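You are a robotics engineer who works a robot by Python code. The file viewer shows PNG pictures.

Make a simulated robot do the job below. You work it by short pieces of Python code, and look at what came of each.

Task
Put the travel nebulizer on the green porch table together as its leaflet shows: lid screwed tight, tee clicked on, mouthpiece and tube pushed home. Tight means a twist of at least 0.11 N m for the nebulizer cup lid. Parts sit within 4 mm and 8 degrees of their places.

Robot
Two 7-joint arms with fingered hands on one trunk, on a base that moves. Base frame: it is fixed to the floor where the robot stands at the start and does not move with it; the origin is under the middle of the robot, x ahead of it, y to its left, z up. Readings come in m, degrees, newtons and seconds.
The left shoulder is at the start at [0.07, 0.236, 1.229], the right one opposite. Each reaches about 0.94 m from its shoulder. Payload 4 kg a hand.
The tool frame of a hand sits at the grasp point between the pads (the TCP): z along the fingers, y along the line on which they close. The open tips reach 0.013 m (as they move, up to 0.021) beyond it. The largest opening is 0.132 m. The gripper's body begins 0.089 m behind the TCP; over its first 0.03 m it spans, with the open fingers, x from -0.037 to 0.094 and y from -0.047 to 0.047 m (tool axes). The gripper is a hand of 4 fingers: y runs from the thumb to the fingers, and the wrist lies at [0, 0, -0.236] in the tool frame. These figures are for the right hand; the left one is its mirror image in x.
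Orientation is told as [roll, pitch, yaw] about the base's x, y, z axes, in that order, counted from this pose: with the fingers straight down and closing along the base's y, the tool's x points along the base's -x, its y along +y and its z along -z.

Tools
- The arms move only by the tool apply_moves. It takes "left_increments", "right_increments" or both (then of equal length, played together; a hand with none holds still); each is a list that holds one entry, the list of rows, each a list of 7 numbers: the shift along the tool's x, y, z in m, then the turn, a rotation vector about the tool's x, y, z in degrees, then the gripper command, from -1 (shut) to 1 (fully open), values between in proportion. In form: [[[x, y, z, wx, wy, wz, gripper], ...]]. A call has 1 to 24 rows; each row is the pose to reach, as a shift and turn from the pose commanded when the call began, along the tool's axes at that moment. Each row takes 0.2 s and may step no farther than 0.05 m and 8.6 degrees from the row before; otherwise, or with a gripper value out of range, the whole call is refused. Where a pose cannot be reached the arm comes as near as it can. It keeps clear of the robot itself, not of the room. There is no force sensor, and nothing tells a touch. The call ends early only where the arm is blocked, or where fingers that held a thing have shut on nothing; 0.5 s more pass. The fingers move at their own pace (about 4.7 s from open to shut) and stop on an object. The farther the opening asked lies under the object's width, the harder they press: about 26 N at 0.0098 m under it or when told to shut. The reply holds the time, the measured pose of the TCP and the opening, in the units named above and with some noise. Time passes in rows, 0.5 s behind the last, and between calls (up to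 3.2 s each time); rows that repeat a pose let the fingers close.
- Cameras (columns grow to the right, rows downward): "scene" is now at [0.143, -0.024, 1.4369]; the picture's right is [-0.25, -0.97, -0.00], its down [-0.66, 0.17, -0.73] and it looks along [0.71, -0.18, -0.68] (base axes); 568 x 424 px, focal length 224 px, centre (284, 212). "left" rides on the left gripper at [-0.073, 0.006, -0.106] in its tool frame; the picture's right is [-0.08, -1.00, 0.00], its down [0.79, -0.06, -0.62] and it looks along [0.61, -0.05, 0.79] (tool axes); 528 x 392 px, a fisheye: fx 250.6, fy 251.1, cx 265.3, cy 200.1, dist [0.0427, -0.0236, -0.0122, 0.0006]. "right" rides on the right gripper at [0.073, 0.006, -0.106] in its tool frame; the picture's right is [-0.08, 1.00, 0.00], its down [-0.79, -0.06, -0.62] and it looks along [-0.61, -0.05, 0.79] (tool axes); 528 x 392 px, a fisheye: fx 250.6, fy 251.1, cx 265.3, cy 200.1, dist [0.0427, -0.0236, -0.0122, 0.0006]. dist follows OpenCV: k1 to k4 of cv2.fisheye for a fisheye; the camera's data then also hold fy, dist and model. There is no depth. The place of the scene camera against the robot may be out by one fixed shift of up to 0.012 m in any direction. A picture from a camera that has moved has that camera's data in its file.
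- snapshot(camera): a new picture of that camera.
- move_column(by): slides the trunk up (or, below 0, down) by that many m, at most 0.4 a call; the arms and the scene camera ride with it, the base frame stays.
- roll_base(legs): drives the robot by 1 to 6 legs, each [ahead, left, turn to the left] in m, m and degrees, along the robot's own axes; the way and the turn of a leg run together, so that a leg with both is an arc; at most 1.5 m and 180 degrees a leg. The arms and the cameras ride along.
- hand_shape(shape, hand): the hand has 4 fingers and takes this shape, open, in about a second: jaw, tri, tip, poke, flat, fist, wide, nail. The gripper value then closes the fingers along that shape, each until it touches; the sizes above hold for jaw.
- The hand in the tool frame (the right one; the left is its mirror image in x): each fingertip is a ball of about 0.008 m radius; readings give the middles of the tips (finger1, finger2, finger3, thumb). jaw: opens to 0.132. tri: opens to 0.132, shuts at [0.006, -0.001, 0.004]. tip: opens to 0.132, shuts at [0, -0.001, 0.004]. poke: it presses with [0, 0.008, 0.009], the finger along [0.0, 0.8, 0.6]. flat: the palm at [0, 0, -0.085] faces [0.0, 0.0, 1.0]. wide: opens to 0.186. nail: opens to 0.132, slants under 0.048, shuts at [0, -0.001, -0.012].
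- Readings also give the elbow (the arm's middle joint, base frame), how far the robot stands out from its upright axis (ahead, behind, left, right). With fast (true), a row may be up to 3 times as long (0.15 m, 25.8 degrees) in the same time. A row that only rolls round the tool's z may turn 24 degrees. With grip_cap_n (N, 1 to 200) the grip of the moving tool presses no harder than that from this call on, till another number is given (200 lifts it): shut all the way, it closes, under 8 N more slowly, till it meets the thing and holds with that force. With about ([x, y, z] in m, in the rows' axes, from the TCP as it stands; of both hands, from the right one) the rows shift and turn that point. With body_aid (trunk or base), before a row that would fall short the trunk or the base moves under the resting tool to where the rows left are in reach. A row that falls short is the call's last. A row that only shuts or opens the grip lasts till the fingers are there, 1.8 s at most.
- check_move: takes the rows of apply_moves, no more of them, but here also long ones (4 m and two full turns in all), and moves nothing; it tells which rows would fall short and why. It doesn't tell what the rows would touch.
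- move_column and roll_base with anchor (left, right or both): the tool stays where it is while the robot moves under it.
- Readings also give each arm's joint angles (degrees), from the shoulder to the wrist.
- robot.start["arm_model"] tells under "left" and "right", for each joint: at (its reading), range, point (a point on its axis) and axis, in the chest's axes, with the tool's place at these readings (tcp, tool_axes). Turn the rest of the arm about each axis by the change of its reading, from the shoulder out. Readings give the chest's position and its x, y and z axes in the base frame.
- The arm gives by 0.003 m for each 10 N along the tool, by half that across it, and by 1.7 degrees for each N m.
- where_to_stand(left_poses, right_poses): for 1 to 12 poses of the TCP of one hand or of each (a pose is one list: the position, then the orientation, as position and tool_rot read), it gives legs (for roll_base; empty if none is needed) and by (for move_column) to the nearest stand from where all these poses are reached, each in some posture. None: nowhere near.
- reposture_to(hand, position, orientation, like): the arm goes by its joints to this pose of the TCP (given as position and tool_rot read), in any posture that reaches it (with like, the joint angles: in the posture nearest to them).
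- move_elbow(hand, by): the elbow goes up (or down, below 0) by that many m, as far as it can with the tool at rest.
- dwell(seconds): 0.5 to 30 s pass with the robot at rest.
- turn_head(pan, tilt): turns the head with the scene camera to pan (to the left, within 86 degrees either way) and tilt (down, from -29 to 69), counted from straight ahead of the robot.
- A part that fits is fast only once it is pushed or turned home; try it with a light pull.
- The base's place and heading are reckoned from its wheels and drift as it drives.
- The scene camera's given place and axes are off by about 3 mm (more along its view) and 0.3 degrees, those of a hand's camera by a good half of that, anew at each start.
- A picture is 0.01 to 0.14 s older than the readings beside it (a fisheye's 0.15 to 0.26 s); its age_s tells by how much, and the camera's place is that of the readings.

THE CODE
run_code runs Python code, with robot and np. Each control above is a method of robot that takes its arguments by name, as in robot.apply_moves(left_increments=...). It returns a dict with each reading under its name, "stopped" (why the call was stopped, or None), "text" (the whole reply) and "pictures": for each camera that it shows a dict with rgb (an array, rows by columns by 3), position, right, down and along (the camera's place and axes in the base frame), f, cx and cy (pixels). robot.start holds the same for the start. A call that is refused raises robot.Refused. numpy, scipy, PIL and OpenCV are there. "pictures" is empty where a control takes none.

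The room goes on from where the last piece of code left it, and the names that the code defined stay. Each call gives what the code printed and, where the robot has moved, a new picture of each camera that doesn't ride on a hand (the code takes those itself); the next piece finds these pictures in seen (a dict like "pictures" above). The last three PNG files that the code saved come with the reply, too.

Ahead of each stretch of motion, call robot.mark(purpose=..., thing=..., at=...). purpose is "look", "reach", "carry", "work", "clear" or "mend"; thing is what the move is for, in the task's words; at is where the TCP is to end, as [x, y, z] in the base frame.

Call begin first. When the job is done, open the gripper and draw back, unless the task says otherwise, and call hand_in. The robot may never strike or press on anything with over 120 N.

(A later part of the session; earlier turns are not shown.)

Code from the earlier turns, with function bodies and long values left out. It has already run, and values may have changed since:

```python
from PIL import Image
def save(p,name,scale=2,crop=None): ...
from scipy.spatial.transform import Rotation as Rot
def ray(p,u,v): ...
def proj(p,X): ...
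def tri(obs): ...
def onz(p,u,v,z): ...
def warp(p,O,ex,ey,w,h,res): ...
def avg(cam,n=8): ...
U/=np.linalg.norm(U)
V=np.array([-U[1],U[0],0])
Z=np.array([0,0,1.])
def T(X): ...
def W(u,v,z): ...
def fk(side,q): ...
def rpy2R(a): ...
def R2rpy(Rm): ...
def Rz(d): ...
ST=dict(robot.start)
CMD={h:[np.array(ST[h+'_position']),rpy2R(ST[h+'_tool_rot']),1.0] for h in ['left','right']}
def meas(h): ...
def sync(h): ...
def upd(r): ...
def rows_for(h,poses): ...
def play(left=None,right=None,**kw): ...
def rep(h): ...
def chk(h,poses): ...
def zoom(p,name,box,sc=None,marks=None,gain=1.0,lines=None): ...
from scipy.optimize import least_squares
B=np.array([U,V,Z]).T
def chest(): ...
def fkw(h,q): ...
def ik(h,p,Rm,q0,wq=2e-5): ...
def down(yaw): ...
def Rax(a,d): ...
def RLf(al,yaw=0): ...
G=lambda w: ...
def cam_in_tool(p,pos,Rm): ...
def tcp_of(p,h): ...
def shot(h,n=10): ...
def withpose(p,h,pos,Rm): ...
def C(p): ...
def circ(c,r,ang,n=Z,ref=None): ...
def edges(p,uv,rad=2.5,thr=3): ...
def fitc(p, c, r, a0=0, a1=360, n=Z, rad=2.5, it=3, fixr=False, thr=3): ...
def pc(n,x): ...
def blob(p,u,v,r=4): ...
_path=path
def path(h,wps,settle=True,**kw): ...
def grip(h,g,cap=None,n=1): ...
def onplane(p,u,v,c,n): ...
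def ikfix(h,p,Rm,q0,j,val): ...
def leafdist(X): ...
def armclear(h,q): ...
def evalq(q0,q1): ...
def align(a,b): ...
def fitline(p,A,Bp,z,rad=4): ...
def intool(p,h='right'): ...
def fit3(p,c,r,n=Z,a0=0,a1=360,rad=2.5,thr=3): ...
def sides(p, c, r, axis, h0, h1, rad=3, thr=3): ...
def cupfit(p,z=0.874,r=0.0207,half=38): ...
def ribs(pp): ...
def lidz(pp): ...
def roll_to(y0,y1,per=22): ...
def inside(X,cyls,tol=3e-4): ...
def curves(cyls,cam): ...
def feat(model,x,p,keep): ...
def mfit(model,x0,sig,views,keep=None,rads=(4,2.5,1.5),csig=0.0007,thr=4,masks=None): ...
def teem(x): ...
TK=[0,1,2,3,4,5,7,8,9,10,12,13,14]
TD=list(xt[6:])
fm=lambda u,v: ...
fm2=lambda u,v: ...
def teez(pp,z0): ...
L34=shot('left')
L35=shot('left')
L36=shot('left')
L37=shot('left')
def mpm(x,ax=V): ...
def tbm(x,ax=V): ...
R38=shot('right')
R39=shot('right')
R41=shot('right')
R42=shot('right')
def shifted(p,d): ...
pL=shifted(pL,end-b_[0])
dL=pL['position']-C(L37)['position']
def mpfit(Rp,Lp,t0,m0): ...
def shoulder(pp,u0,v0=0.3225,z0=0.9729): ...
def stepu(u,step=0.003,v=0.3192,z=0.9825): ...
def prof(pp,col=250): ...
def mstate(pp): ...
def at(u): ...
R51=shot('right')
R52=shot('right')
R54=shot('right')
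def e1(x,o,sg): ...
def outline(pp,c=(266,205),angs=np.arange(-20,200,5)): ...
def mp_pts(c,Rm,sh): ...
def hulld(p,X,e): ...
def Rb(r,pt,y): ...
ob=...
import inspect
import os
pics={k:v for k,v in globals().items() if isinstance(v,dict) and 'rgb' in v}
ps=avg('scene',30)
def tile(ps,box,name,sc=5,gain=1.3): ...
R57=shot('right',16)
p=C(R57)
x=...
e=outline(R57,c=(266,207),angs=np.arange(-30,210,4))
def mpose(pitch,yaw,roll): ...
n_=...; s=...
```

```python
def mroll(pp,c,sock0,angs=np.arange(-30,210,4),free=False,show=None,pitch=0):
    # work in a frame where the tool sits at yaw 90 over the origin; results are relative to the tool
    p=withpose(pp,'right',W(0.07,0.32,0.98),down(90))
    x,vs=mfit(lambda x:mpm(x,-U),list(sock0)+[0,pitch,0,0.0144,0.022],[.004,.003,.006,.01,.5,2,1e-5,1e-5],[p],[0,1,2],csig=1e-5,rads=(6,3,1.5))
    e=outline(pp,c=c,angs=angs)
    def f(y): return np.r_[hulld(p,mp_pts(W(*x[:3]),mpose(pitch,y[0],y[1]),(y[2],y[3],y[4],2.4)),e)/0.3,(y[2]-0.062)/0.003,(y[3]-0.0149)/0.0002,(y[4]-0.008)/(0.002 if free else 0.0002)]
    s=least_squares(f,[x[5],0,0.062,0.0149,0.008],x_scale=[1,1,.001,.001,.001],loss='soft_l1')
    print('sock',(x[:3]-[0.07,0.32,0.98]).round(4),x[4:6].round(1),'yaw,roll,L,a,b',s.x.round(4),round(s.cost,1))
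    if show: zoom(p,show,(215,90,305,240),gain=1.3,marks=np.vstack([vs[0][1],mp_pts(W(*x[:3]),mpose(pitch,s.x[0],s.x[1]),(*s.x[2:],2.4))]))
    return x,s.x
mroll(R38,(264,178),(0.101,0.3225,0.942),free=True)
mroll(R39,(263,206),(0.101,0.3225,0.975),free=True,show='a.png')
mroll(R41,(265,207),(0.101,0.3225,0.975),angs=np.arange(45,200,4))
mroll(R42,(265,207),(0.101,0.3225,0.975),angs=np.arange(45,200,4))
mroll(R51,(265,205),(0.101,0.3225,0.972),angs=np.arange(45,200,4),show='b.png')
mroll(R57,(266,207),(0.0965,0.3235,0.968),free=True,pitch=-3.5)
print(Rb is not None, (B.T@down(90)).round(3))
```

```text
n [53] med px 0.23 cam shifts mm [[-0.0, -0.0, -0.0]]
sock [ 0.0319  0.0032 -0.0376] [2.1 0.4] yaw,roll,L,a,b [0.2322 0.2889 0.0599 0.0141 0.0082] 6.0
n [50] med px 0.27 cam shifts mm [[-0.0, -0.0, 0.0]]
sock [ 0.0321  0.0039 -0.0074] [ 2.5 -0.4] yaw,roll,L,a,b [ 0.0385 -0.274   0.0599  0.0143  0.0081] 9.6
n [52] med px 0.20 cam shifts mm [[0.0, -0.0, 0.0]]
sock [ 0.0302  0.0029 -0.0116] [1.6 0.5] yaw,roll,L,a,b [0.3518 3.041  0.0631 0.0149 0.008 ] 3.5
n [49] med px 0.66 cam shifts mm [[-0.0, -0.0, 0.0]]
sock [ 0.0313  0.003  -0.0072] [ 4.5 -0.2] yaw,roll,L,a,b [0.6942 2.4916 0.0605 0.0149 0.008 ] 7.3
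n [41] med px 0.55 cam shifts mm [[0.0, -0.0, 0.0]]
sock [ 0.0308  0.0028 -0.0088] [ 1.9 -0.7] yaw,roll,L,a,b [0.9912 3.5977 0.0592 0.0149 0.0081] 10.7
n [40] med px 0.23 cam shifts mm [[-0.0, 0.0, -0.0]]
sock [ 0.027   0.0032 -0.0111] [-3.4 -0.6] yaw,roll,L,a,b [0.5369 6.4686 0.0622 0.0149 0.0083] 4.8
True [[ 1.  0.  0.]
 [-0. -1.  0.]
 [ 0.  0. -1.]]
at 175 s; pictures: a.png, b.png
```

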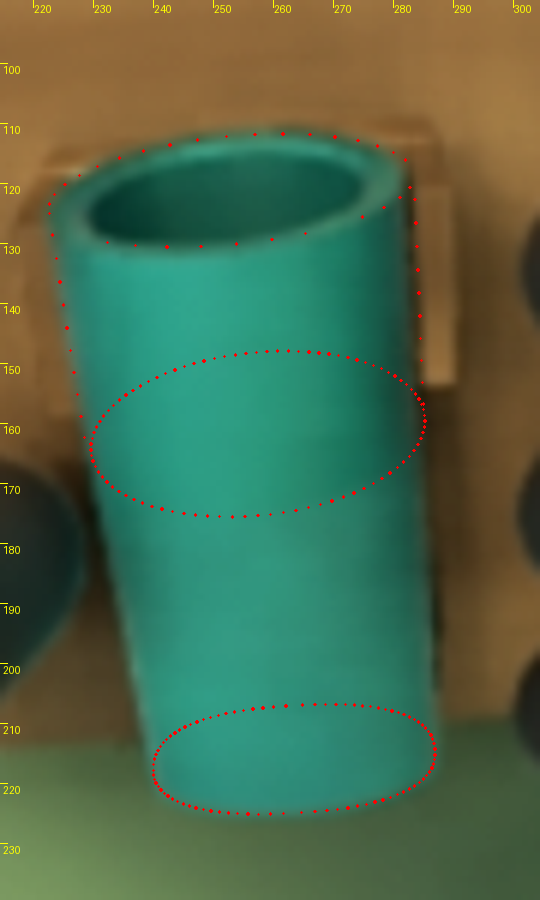

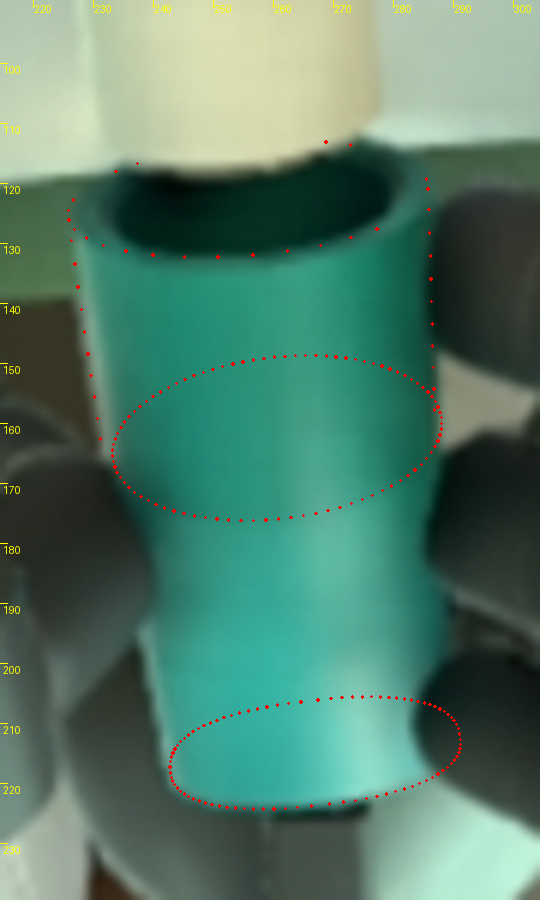

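```python
off=np.array([0,-0.003,0.0035])
Rg=Rax(U,6.4)@Rax(V,-1.5)@down(90.8)
Pg=W(0.0695,0.3222,0.9722)-Rg@off
robot.mark(purpose='mend',thing='mouthpiece',at=list(map(float,Pg)))
play(right=path('right',[(Pg,Rg,G(0.038))],step=0.008,rstep=5))
R58=shot('right',8)
grip('right',-1,cap=30)
R59=shot('right',8);L59=shot('left',8)
print(((np.array(ST['right_fingertips'])-meas('right')[0])@meas('right')[1]).round(4))
tile([R58,R59],(200,90,320,250),'a.png',sc=5)
zoom(L59,'b.png',(200,255,310,360),gain=1.3)
```

```text
right t 176.5 T [0.0691 0.3186 0.9756] err mm [-0.3 -0.3  0.3] rot err [0.07 0.04 0.04] w 0.0378 q [102.9, 2.1, -117.9, 71.0, -66.9, 14.3, -20.7] elbow [0.2773 0.1072 1.3739]
right cmd [0.0695 0.3188 0.9753] cam-cmd [ 1.4 -0.3  0.4] [0.05 0.1  0.13] read-cmd [-0.3 -0.3  0.3]
right t 178.0 T [0.0688 0.3192 0.9747] err mm [-0.7  0.4 -0.6] rot err [0.09 0.18 0.04] w 0.0229 q [102.9, 2.0, -118.0, 70.8, -66.8, 14.3, -20.8] elbow [0.2753 0.1092 1.3684]
[[0.0242, 0.0167, 0.0048], [0.0004, 0.0168, 0.0047], [-0.0225, 0.0152, 0.0042], [0.0001, -0.0209, 0.0033]]
right cmd [0.0695 0.3188 0.9753] cam-cmd [ 1.   1.5 -0.4] [-0.    0.06  0.01] read-cmd [-0.7  0.4 -0.6]
left cmd [0.056  0.3217 0.858 ] cam-cmd [ 0.2 -0.4  4.3] [-0.36 -0.29 -0.24] read-cmd [0.2 0.2 2.7]
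[[-0.4243  0.6086  0.8985]
 [-0.4395  0.6268  0.8962]
 [-0.4528  0.6454  0.8943]
 [-0.4106  0.6511  0.8956]]
at 178 s; pictures: scene, a.png, b.png
```

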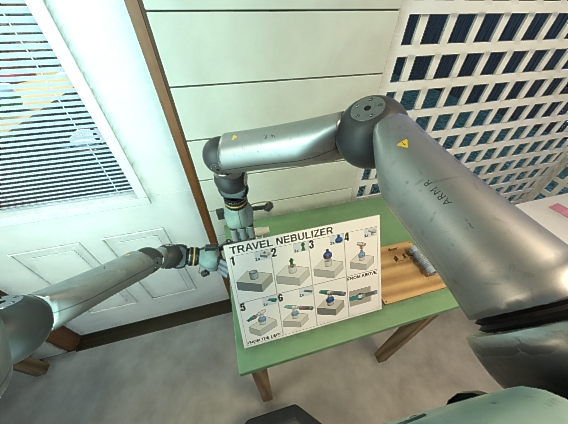

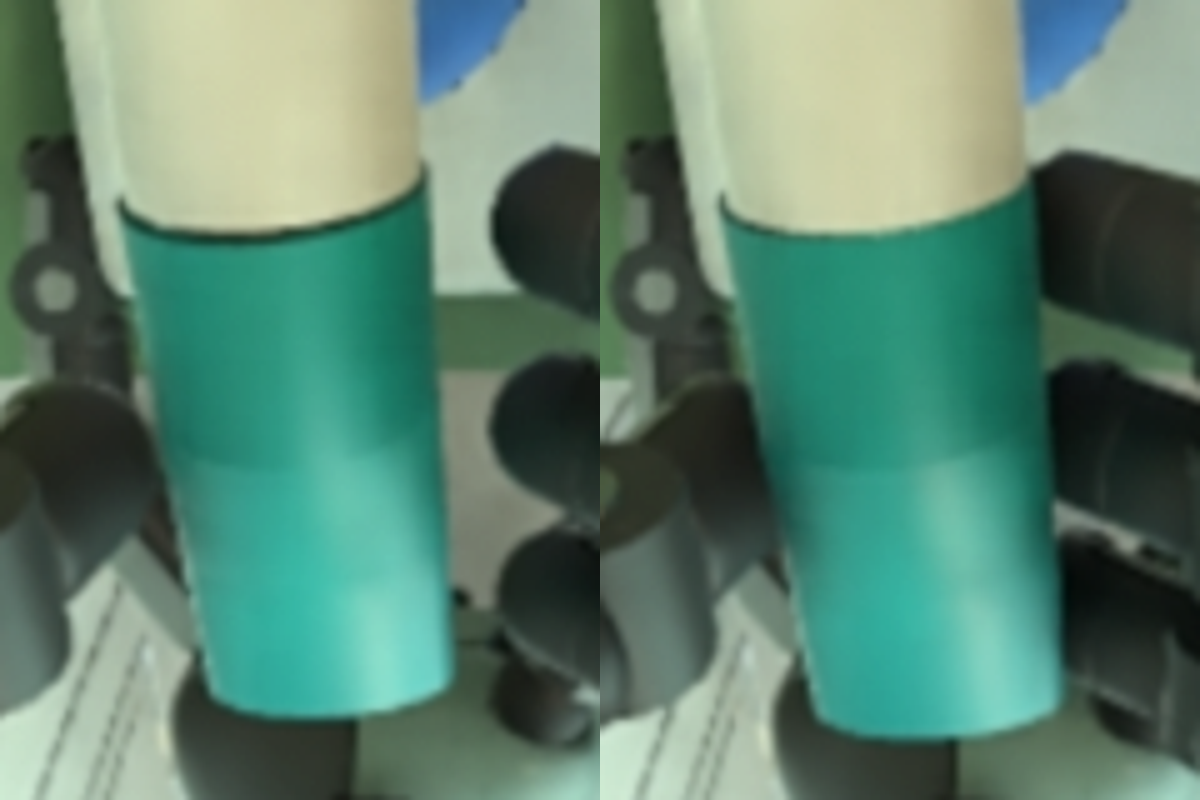

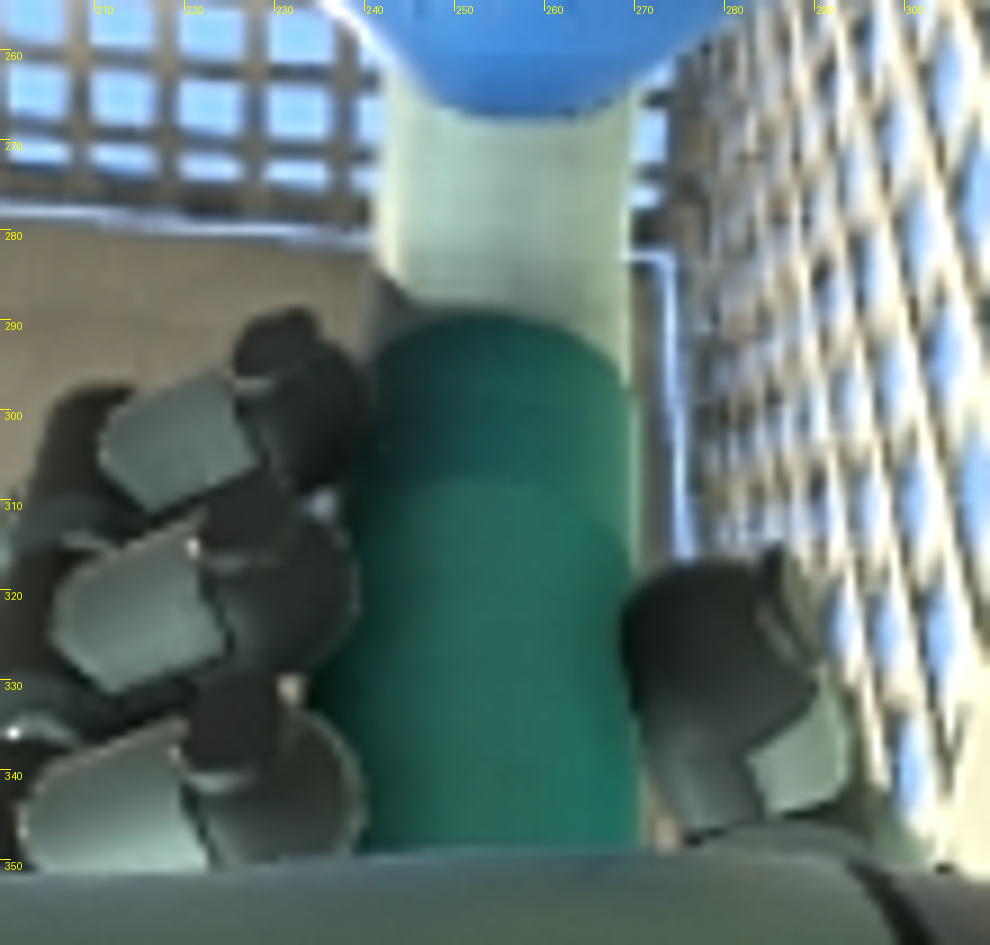

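```python
mroll(R58,(266,214),(0.101,0.3235,0.977),pitch=-0.5)
mroll(R59,(266,217),(0.101,0.3235,0.977),pitch=2)
Rn=Rax(U,2)@Rax(V,-2)@down(90.8)
P1=W(0.046,0.3218,0.9724)-Rg@off; P2=W(0.020,0.3214,0.9727)-Rn@off
robot.mark(purpose='mend',thing='mouthpiece',at=list(map(float,P2)))
play(right=path('right',[(P1,Rg),(P2,Rn)],step=0.012))
R60=shot('right',10);L60=shot('left',10)
mroll(R60,(266,217),(0.100,0.3235,0.977),pitch=2,show='a.png')
zoom(R60,'r.png',(150,0,380,260),gain=1.2)
zoom(L60,'b.png',(200,255,310,360),gain=1.3)
```

```text
n [33] med px 0.16 cam shifts mm [[-0.0, -0.0, -0.0]]
sock [0.0342 0.0035 0.0013] [-0.5 -1. ] yaw,roll,L,a,b [ 1.2007 -1.0799  0.0606  0.0139  0.0078] 21.7
n [41] med px 0.27 cam shifts mm [[-0.0, 0.0, -0.0]]
sock [ 0.032   0.0031 -0.0021] [2.  0.1] yaw,roll,L,a,b [ 1.2105 -1.6649  0.0627  0.0147  0.008 ] 8.6
STOPPED stopped in row 7 (right hand): the held thing left the tool; the commanded pose is now the measured one
time_s: 180.2
left_position: [0.6617, 0.0418, 0.862]
left_tool_rot: [1.7, 70.2, 130.6]
left_gripper_width: 0.103
left_shape: tri
left_fingertips: [[-0.0227, 0.0603, 0.0043], [0.0005, 0.0602, 0.005], [0.0228, 0.0885, -0.001], [0.0003, -0.0613, 0.0042]]
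left_joint angles: [62.8, 24.7, -101.8, 52.4, -9.9, 51.8, -39.2]
left_elbow: [0.2316, 0.151, 1.1542]
right_position: [0.638, 0.07, 0.9758]
right_tool_rot: [-1.8, 1.9, 129.6]
right_gripper_width: 0.0
right_shape: jaw
right_fingertips: [[0.0229, -0.0017, 0.002], [-0.0005, 0.0066, 0.0051], [-0.0231, -0.0021, 0.002], [-0.0001, -0.0038, 0.0017]]
right_joint angles: [100.8, -9.7, -120.1, 54.0, -70.5, 24.3, -25.4]
right_elbow: [0.5843, -0.2141, 1.3568]
right joints allow a turn about the tool's z of: [210.0, -170.0]
trunk travel left (down, up): [-0.789, 0.151]
robot x, y, heading: [0.1741, -0.3521, 38.8]
stands out: [0.703, 0.288, 0.429, 0.301]
chest position: [0.1793, -0.3455, 1.3089]
chest axes: [[0.7794, 0.6265, -0.0043], [-0.6265, 0.7794, -0.001], [0.0027, 0.0035, 1.0]]
head pan, tilt: [-14.4, 43.0]
stopped in row 7 (right hand): the held thing left the tool; the commanded pose is now the measured one
right t 180.2 T [0.0173 0.3198 0.9758] err mm [-2.6  1.5 -0.3] rot err [-0.01  0.21  0.03] w 0.0 q [100.8, -9.7, -120.1, 54.0, -70.5, 24.3, -25.4] elbow [0.205  0.0998 1.3568]
right cmd [0.0199 0.3183 0.9761] cam-cmd [-0.   1.7 -1. ] [-0.13  0.02 -0.  ] read-cmd [-2.6  1.5 -0.3]
left cmd [0.056  0.3217 0.858 ] cam-cmd [-1.7 -1.1  3.9] [-0.56 -0.2   0.14] read-cmd [-1.8 -1.1  4. ]
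n [19] med px 0.47 cam shifts mm [[-0.0, 0.0, -0.0]]
sock [0.0338 0.0028 0.0139] [2.3 2.9] yaw,roll,L,a,b [  0.0306 -41.8688   0.0524   0.0158   0.0118] 647.7
at 180 s; pictures: scene, a.png, r.png, b.png
```

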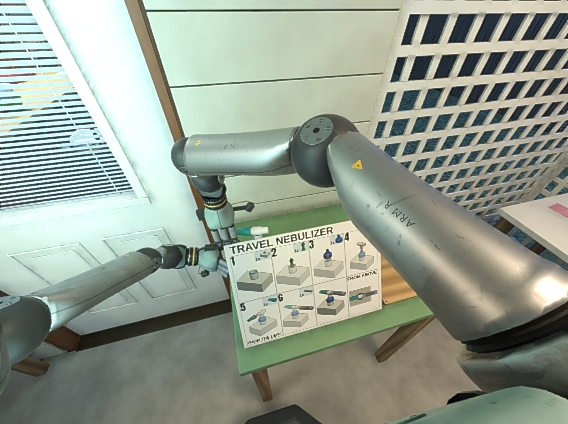

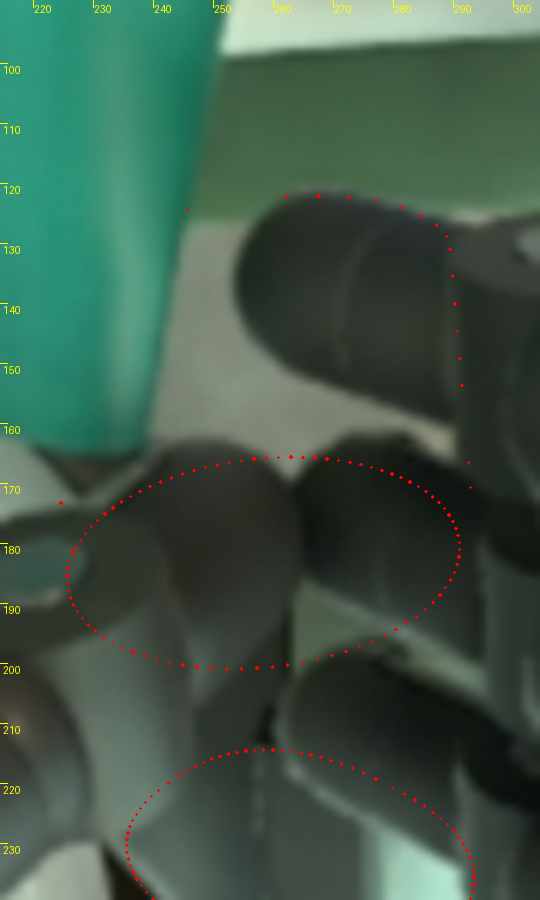

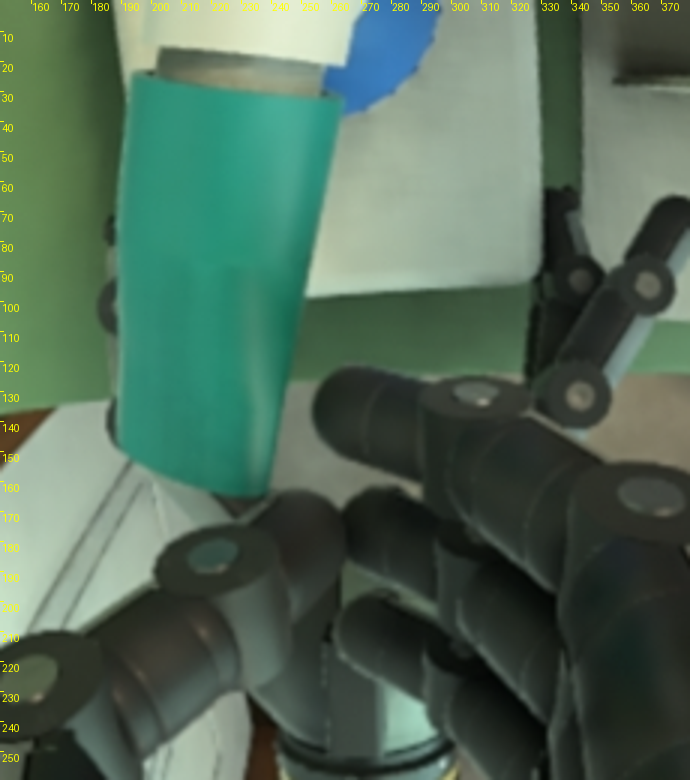

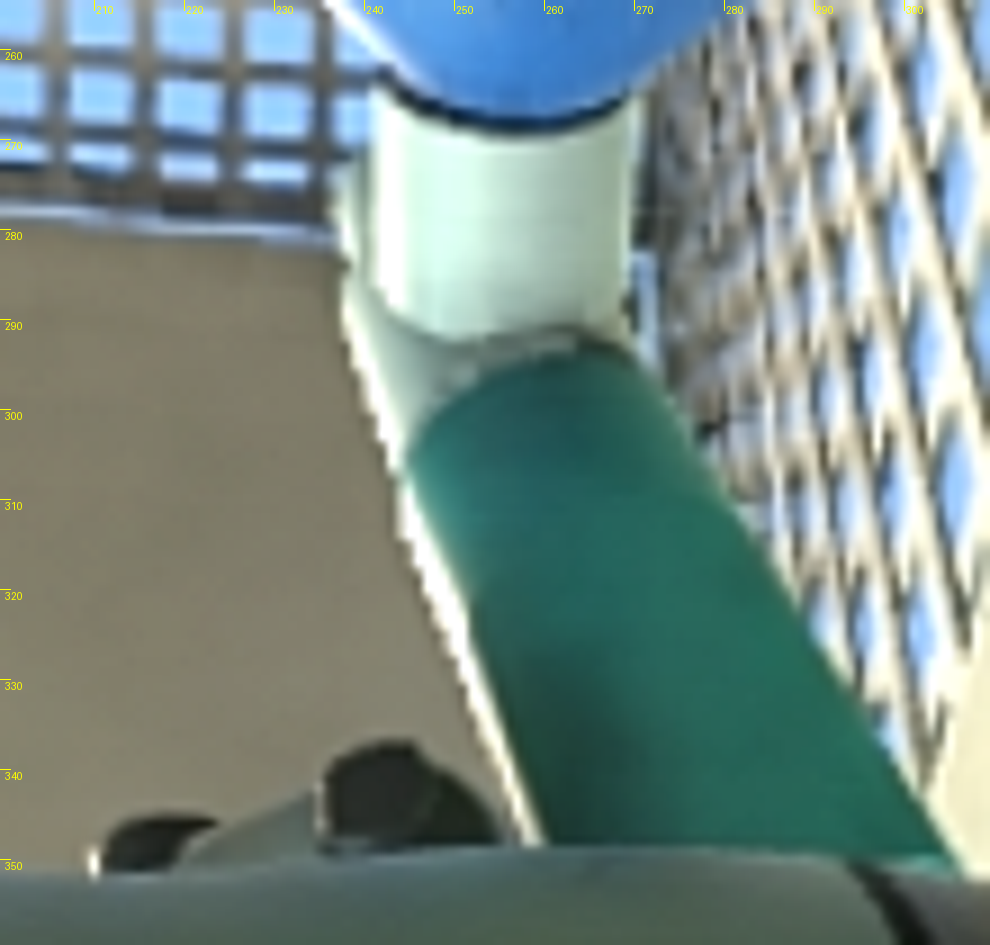

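```python
R60=shot('right',12);L60=shot('left',12)
tile([L37,L59,L60],(220,215,310,350),'a.png',sc=6,gain=1.0)
zoom(R60,'r.png',(0,0,528,392),sc=2)
zoom(L60,'l.png',(0,0,528,392),sc=2)
```

```text
right cmd [0.0199 0.3183 0.9761] cam-cmd [-0.   1.7 -1. ] [-0.13  0.02 -0.  ] read-cmd [-2.6  1.5 -0.3]
left cmd [0.056  0.3217 0.858 ] cam-cmd [-1.7 -1.1  3.9] [-0.56 -0.2   0.14] read-cmd [-1.8 -1.1  4. ]
at 180 s; pictures: a.png, r.png, l.png
```

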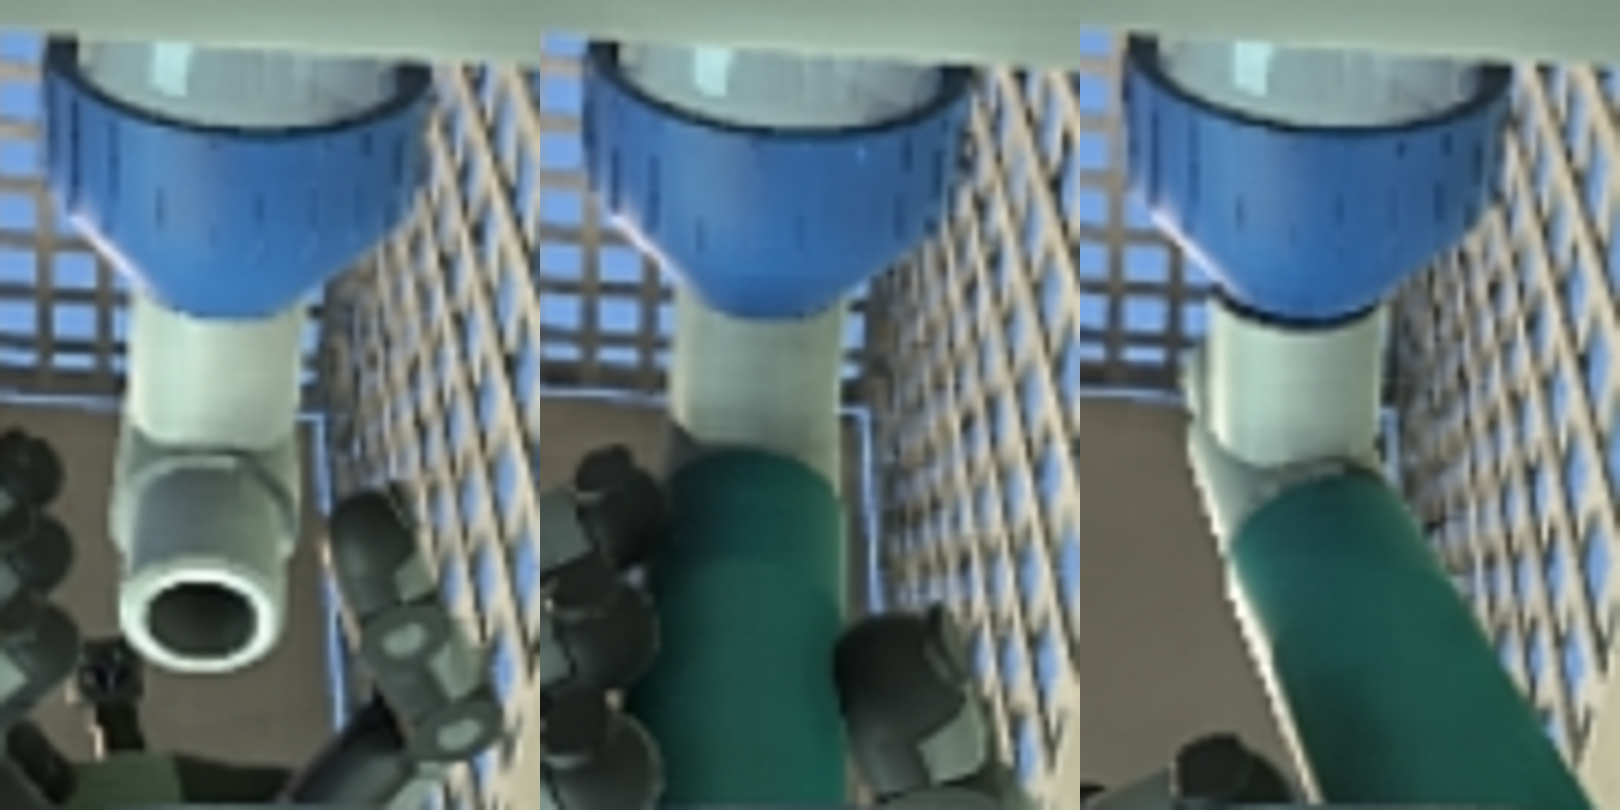

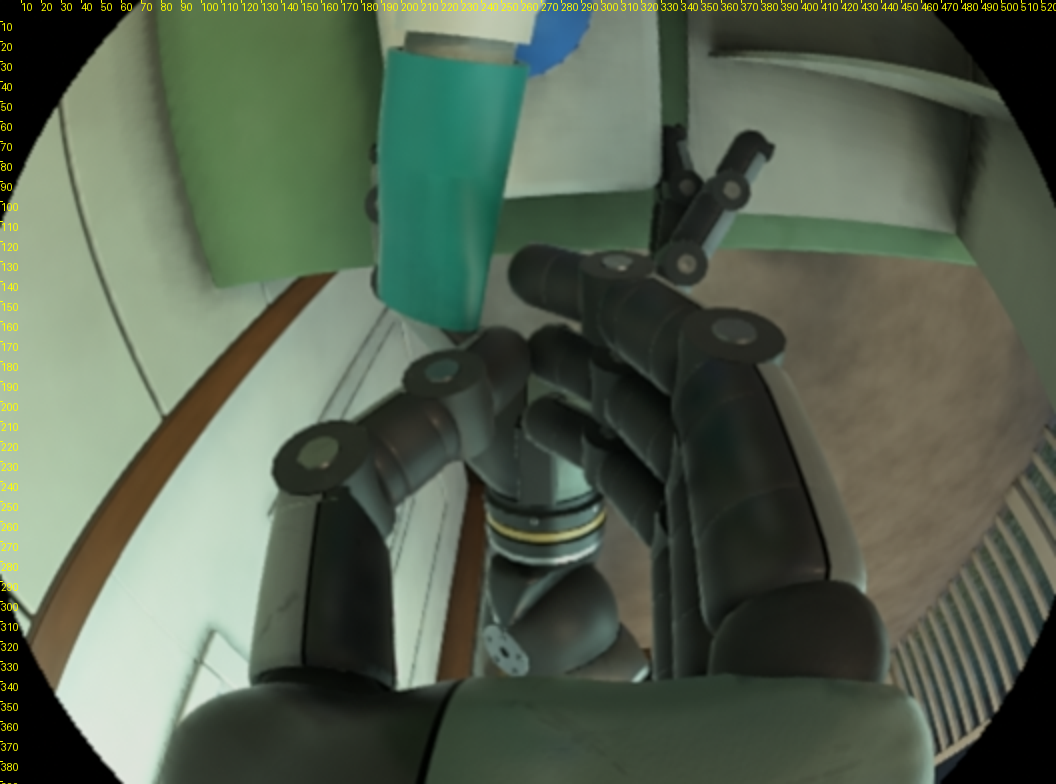

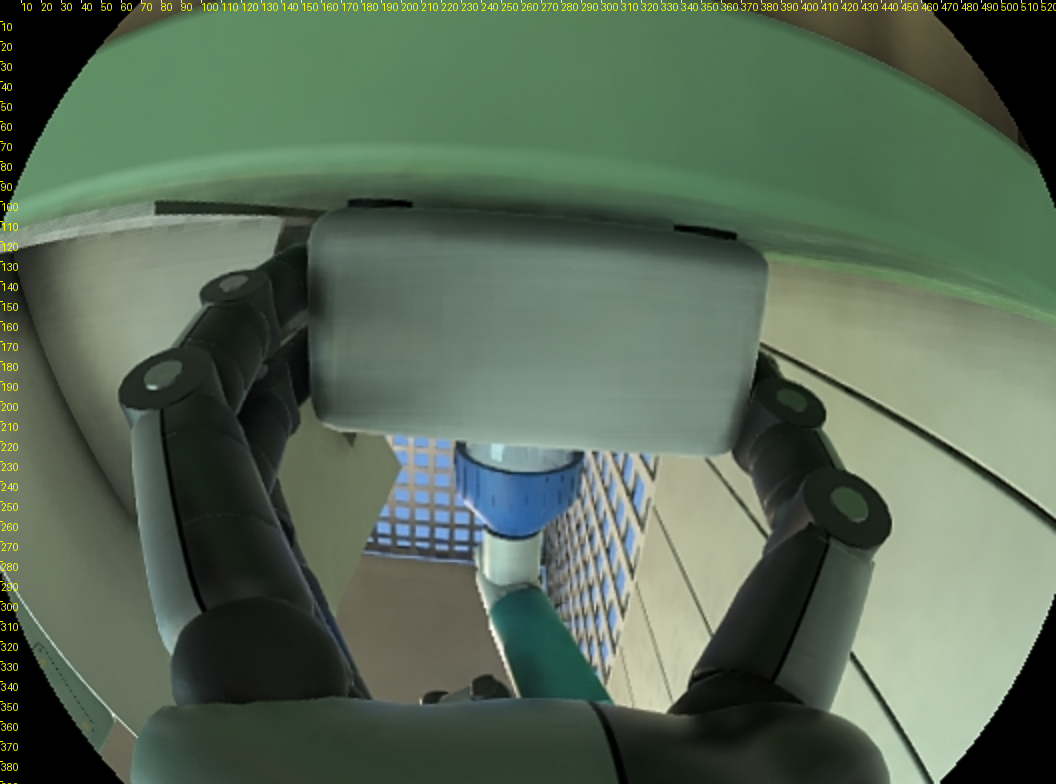

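```python
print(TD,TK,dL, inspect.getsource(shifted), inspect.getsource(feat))
dL0=pL['position']-C(L37)['position'];print(B.T@dL0)
print(L37['rep'][0]-L37['cmd'][0], T(L37['cmd'][0]))
for nm in ['L37','L42','L50','L56','L57','L59','L60']:
    q=globals()[nm]; print(nm,T(q['rep'][0]),np.degrees(B.T@Rot.from_matrix(q['rep'][1]@q['cmd'][1].T).as_rotvec()).round(2))
zoom(R60,'a.png',(170,0,310,175),gain=1.1)
S60=avg('scene',20);zoom(S60,'s.png',(200,190,300,260))
```

```text
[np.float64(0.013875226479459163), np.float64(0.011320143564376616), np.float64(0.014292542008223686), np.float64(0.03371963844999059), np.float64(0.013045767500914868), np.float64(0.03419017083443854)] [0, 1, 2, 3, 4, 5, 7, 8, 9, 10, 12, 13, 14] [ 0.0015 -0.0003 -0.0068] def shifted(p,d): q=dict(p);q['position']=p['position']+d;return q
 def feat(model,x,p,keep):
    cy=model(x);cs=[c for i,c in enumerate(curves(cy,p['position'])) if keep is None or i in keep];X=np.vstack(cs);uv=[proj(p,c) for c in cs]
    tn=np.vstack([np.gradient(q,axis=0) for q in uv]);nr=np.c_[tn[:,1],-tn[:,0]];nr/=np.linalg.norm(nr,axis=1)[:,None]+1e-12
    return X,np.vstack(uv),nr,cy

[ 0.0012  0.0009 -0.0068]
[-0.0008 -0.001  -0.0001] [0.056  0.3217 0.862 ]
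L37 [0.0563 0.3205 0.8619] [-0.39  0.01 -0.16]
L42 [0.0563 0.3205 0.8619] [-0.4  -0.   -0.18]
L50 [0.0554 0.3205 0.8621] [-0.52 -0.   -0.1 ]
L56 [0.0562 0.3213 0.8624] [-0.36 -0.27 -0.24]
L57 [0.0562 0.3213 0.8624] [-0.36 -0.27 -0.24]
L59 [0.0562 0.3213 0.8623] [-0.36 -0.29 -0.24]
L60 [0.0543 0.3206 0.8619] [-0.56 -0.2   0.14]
at 180 s; pictures: a.png, s.png
```

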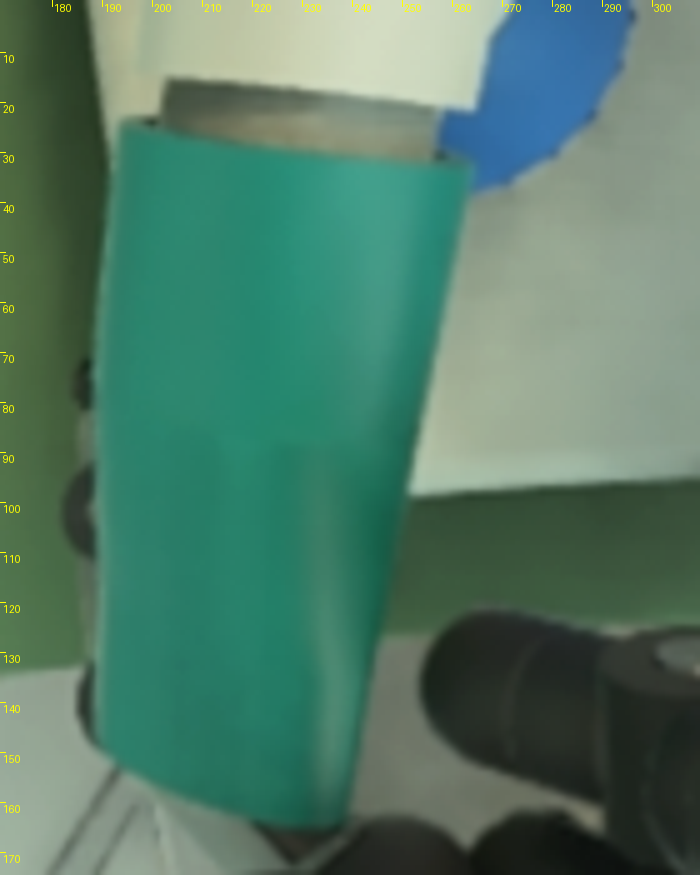

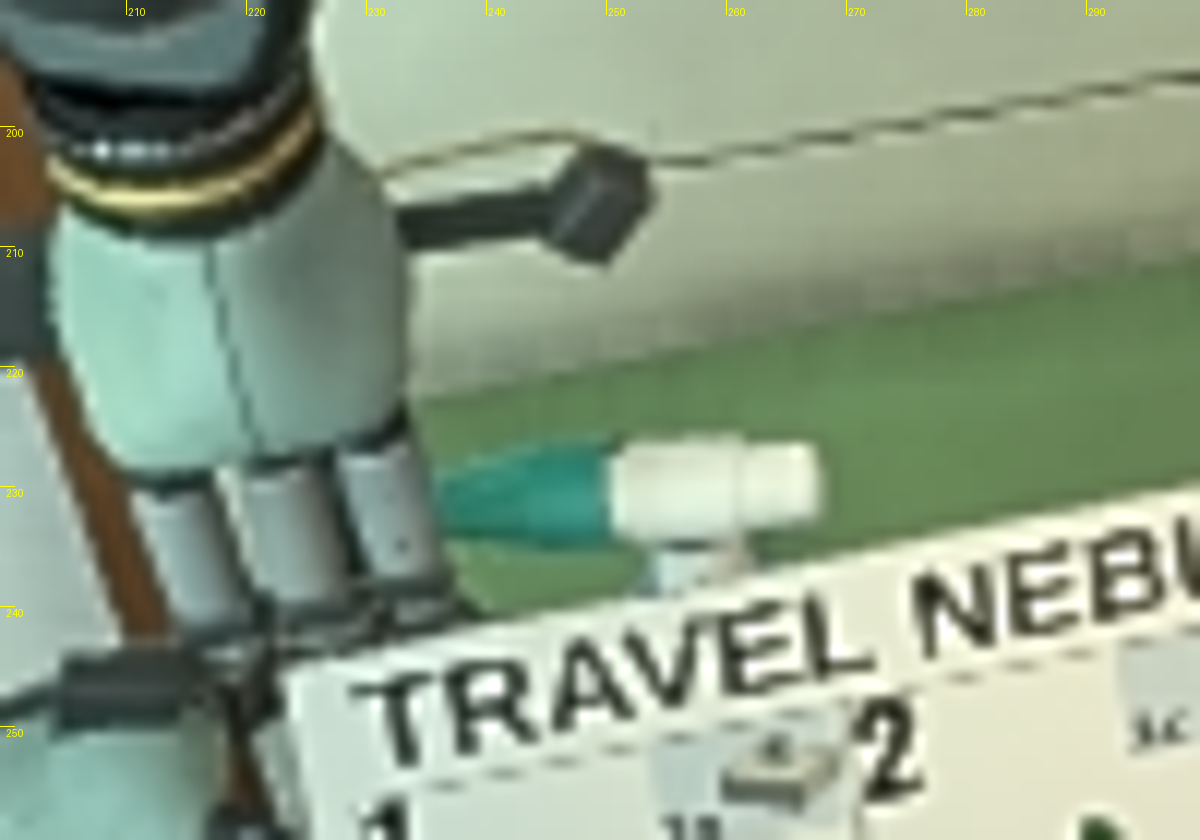

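```python
def Lcal(q):
    # left picture in the right hand's frame: motion since L37 applied to the calibrated L37 pose
    dR=q['rep'][1]@L37['rep'][1].T
    pos=L37['cmd'][0]+dL0+(q['rep'][0]-L37['rep'][0])
    return withpose(q,'left',pos,dR@L37['cmd'][1])
def both(x):
    t=teem(list(x[:6])+TD);c,a=t[0][0],t[0][1]
    Rm=Rot.from_rotvec(B@np.radians([0,x[7],x[8]])).as_matrix()
    s=c-a*(TD[2]+x[6])+x[9]*Z
    return t+[(s,-Rm@a,0.0144,0,0.024)]
x,vs=mfit(both,[0.1123,0.3228,0.9747,0,0,-14,0.004,0,0,0],[.001,.001,.002,.5,1,4,.002,2,1.5,.0003],[R60,Lcal(L60)],None,csig=0.001,rads=(6,3,2,1.2),thr=3)
print(x.round(4))
zoom(vs[0][0],'a.png',(170,0,310,175),gain=1.1,marks=vs[0][1]);zoom(vs[1][0],'b.png',(220,250,310,350),gain=1.1,marks=vs[1][1])
x0_,vs0=mfit(teem,[0.1143+0.003,0.3225,0.9727,0,0,0.85]+TD,[1e-5,.001,.002,.01,.01,2]+[1e-5]*6,[Lcal(L37)],None,csig=1e-5,rads=(3,2,1.2),thr=3);print(x0_[:6])
zoom(vs0[0][0],'c.png',(220,250,310,350),gain=1.1,marks=vs0[0][1])
```

```text
n [103, 142] med px 0.25 cam shifts mm [[-0.7, -1.7, -1.3], [-0.3, 0.2, 1.1]]
[  0.1128   0.3239   0.9749  -0.1254  -3.7438 -13.9758   0.004   -1.8869
  -1.5241   0.0004]
n [128] med px 0.32 cam shifts mm [[0.0, 0.0, 0.0]]
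[ 0.1173  0.3223  0.9712  0.0001 -0.0001  0.9192]
at 180 s; pictures: a.png, b.png, c.png
```

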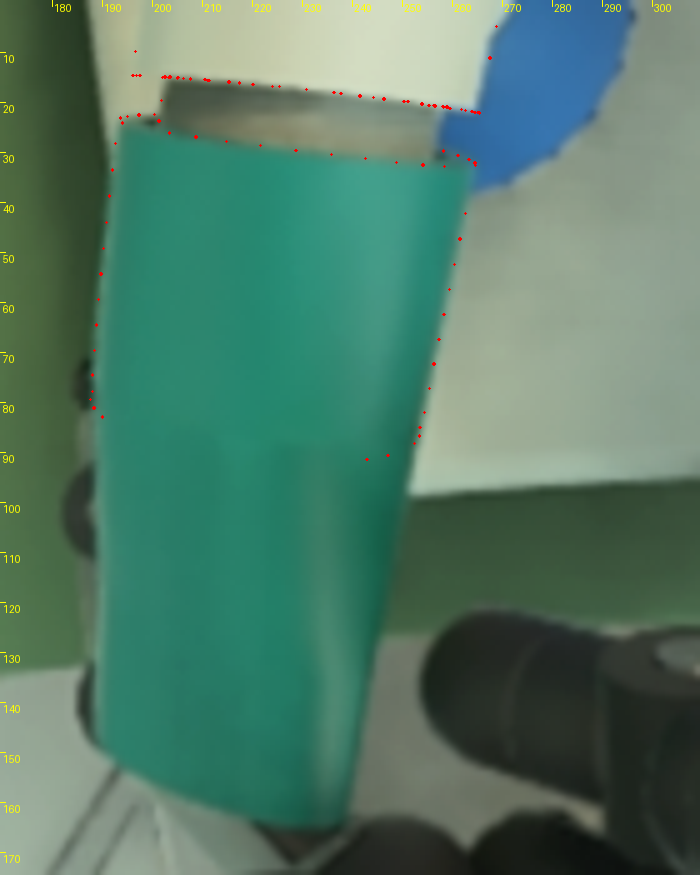

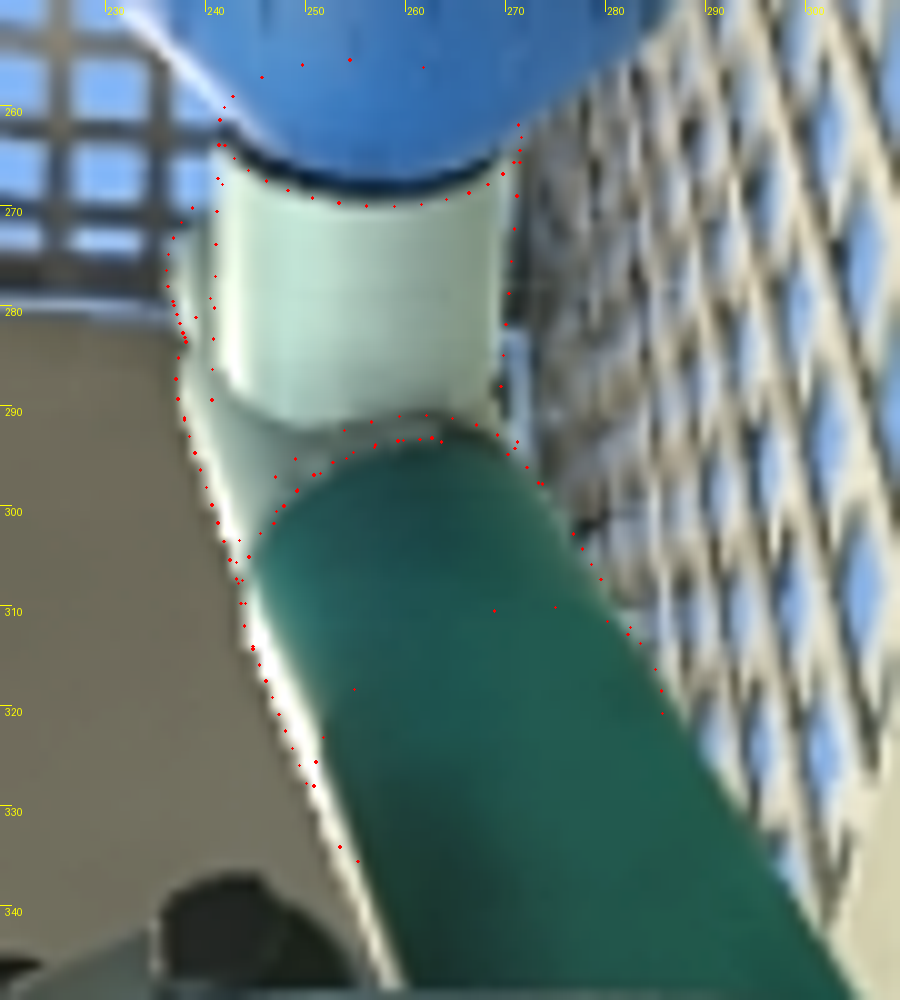

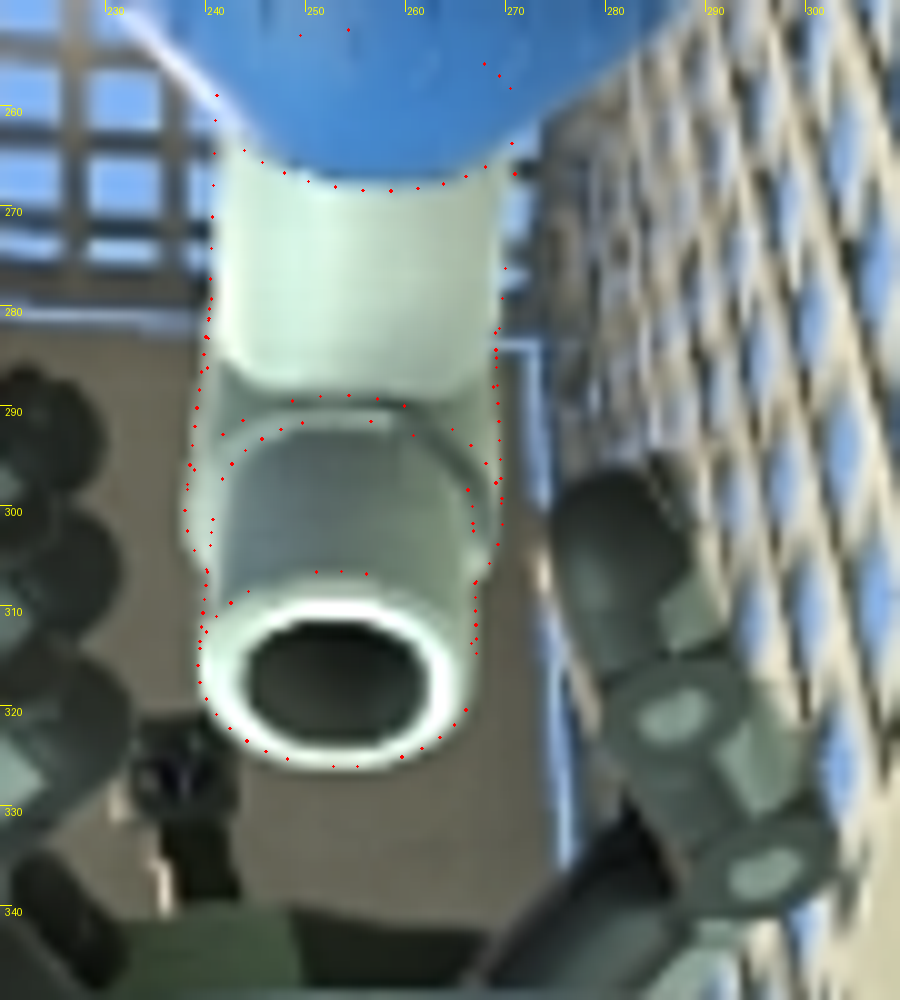

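```python
Rt=Rax(Rz(-14)@V,-1.5)@down(76)
offT=np.array([0,-0.0022,0.0055])
Pt=W(0.1128,0.3245,0.975)-Rt@offT
robot.mark(purpose='mend',thing='tee',at=list(map(float,Pt)))
g_=G(0.044)
ps=[(CMD['right'][0],CMD['right'][1],g_)]+path('right',[(W(0.018,0.318,1.0),None,g_),(W(0.05,0.33,1.018),down(83)),(Pt+0.03*Z-0.01*U,Rt),(Pt+0.016*Z,Rt)],step=0.022)
play(right=ps)
R61=shot('right',10);L61=shot('left',10)
x,vs=mfit(both,[0.1128,0.3239,0.9749,0,-1,-14,0.004,0,0,0],[.002,.002,.002,1,2,4,.002,2,1.5,.0003],[R61,R60,Lcal(L61)],None,csig=0.001,rads=(5,3,2,1.2),thr=3)
print(x.round(4))
zoom(vs[0][0],'a.png',(170,60,350,290),gain=1.1,marks=vs[0][1]);zoom(vs[2][0],'b.png',(200,230,330,350),gain=1.1,marks=vs[2][1])
```

```text
right t 183.2 T [0.112  0.3221 0.9963] err mm [-0.1 -0.3 -0.2] rot err [-0.17  0.14  0.16] w 0.0427 q [104.5, 4.1, -119.4, 65.4, -71.4, 24.3, -14.8] elbow [0.2892 0.1077 1.3806]
right cmd [0.1121 0.3224 0.9965] cam-cmd [2.4 0.2 0.2] [-0.1  -0.05  0.12] read-cmd [-0.1 -0.3 -0.2]
left cmd [0.056  0.3217 0.858 ] cam-cmd [-1.6 -1.   3.9] [-0.56 -0.15  0.14] read-cmd [-1.8 -1.   4. ]
n [65, 54, 123] med px 0.32 cam shifts mm [[-1.9, -1.1, -3.3], [0.6, 0.2, -0.4], [0.2, 0.3, 3.1]]
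[  0.1143   0.3236   0.9774   0.1308  -5.3515 -19.8561   0.005    0.5612
   3.4951  -0.0011]
at 183 s; pictures: scene, a.png, b.png
```

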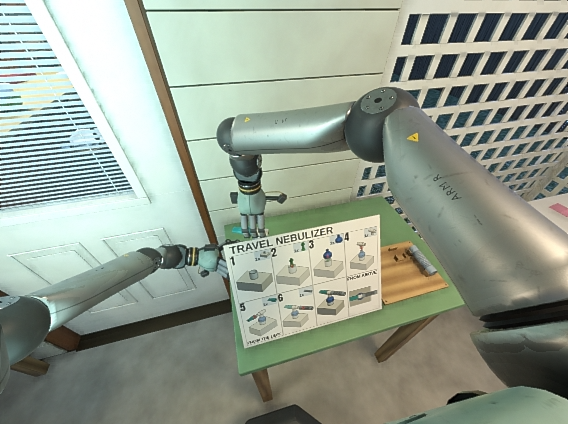

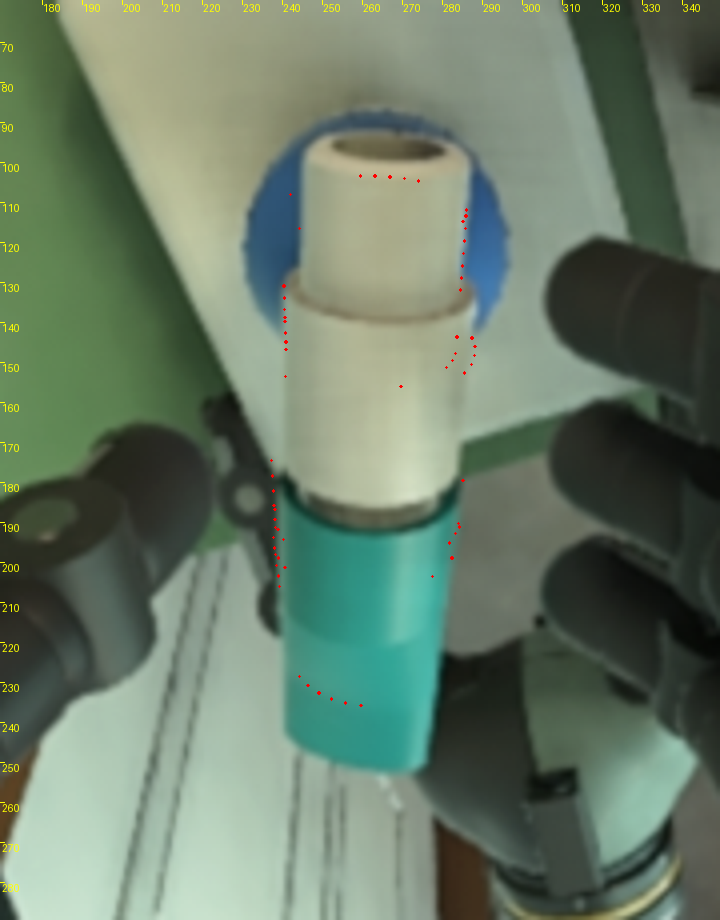

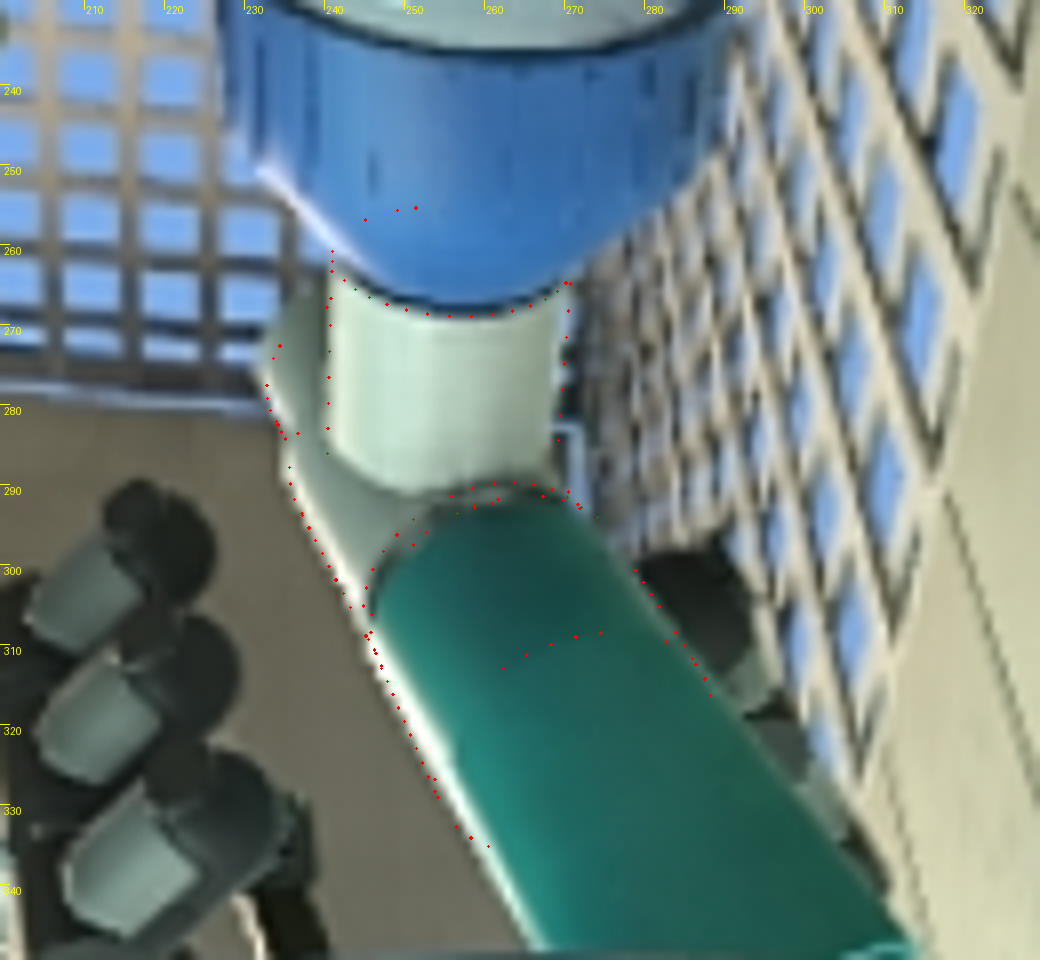

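```python
print(T(R61['position']),T(C(R61)['position']))
for q in [C(R61),R61]:
    x,vs=mfit(both,[0.1168,0.3225,0.973,0,-1,-20,0.004,0,0,0],[.004,.002,.002,1,2,4,.002,2,1.5,.0003],[q,Lcal(L61)],None,csig=0.0005,rads=(8,5,3,2,1.2),thr=3)
    print(x.round(4))
zoom(vs[0][0],'a.png',(200,70,320,270),gain=1.1,marks=vs[0][1]);zoom(vs[1][0],'b.png',(200,230,330,350),gain=1.1,marks=vs[1][1])
tile([L34,L35,L36,L37,L61],(232,250,280,300),'c.png',sc=7,gain=1.0)
```

```text
[0.181  0.3011 1.1048] [0.1786 0.3007 1.1045]
n [171, 134] med px 0.29 cam shifts mm [[-1.1, -0.3, 2.6], [1.3, 0.2, -0.7]]
[  0.1152   0.3226   0.9711   1.3171  -0.6337 -21.3242   0.0032  -4.2947
  -0.424    0.0007]
n [170, 134] med px 0.28 cam shifts mm [[-2.4, -0.5, 2.0], [2.9, 0.1, -0.6]]
[  0.1162   0.3226   0.9707   1.1024  -0.499  -21.2822   0.0031  -4.4212
  -0.2614   0.0008]
at 183 s; pictures: a.png, b.png, c.png
```

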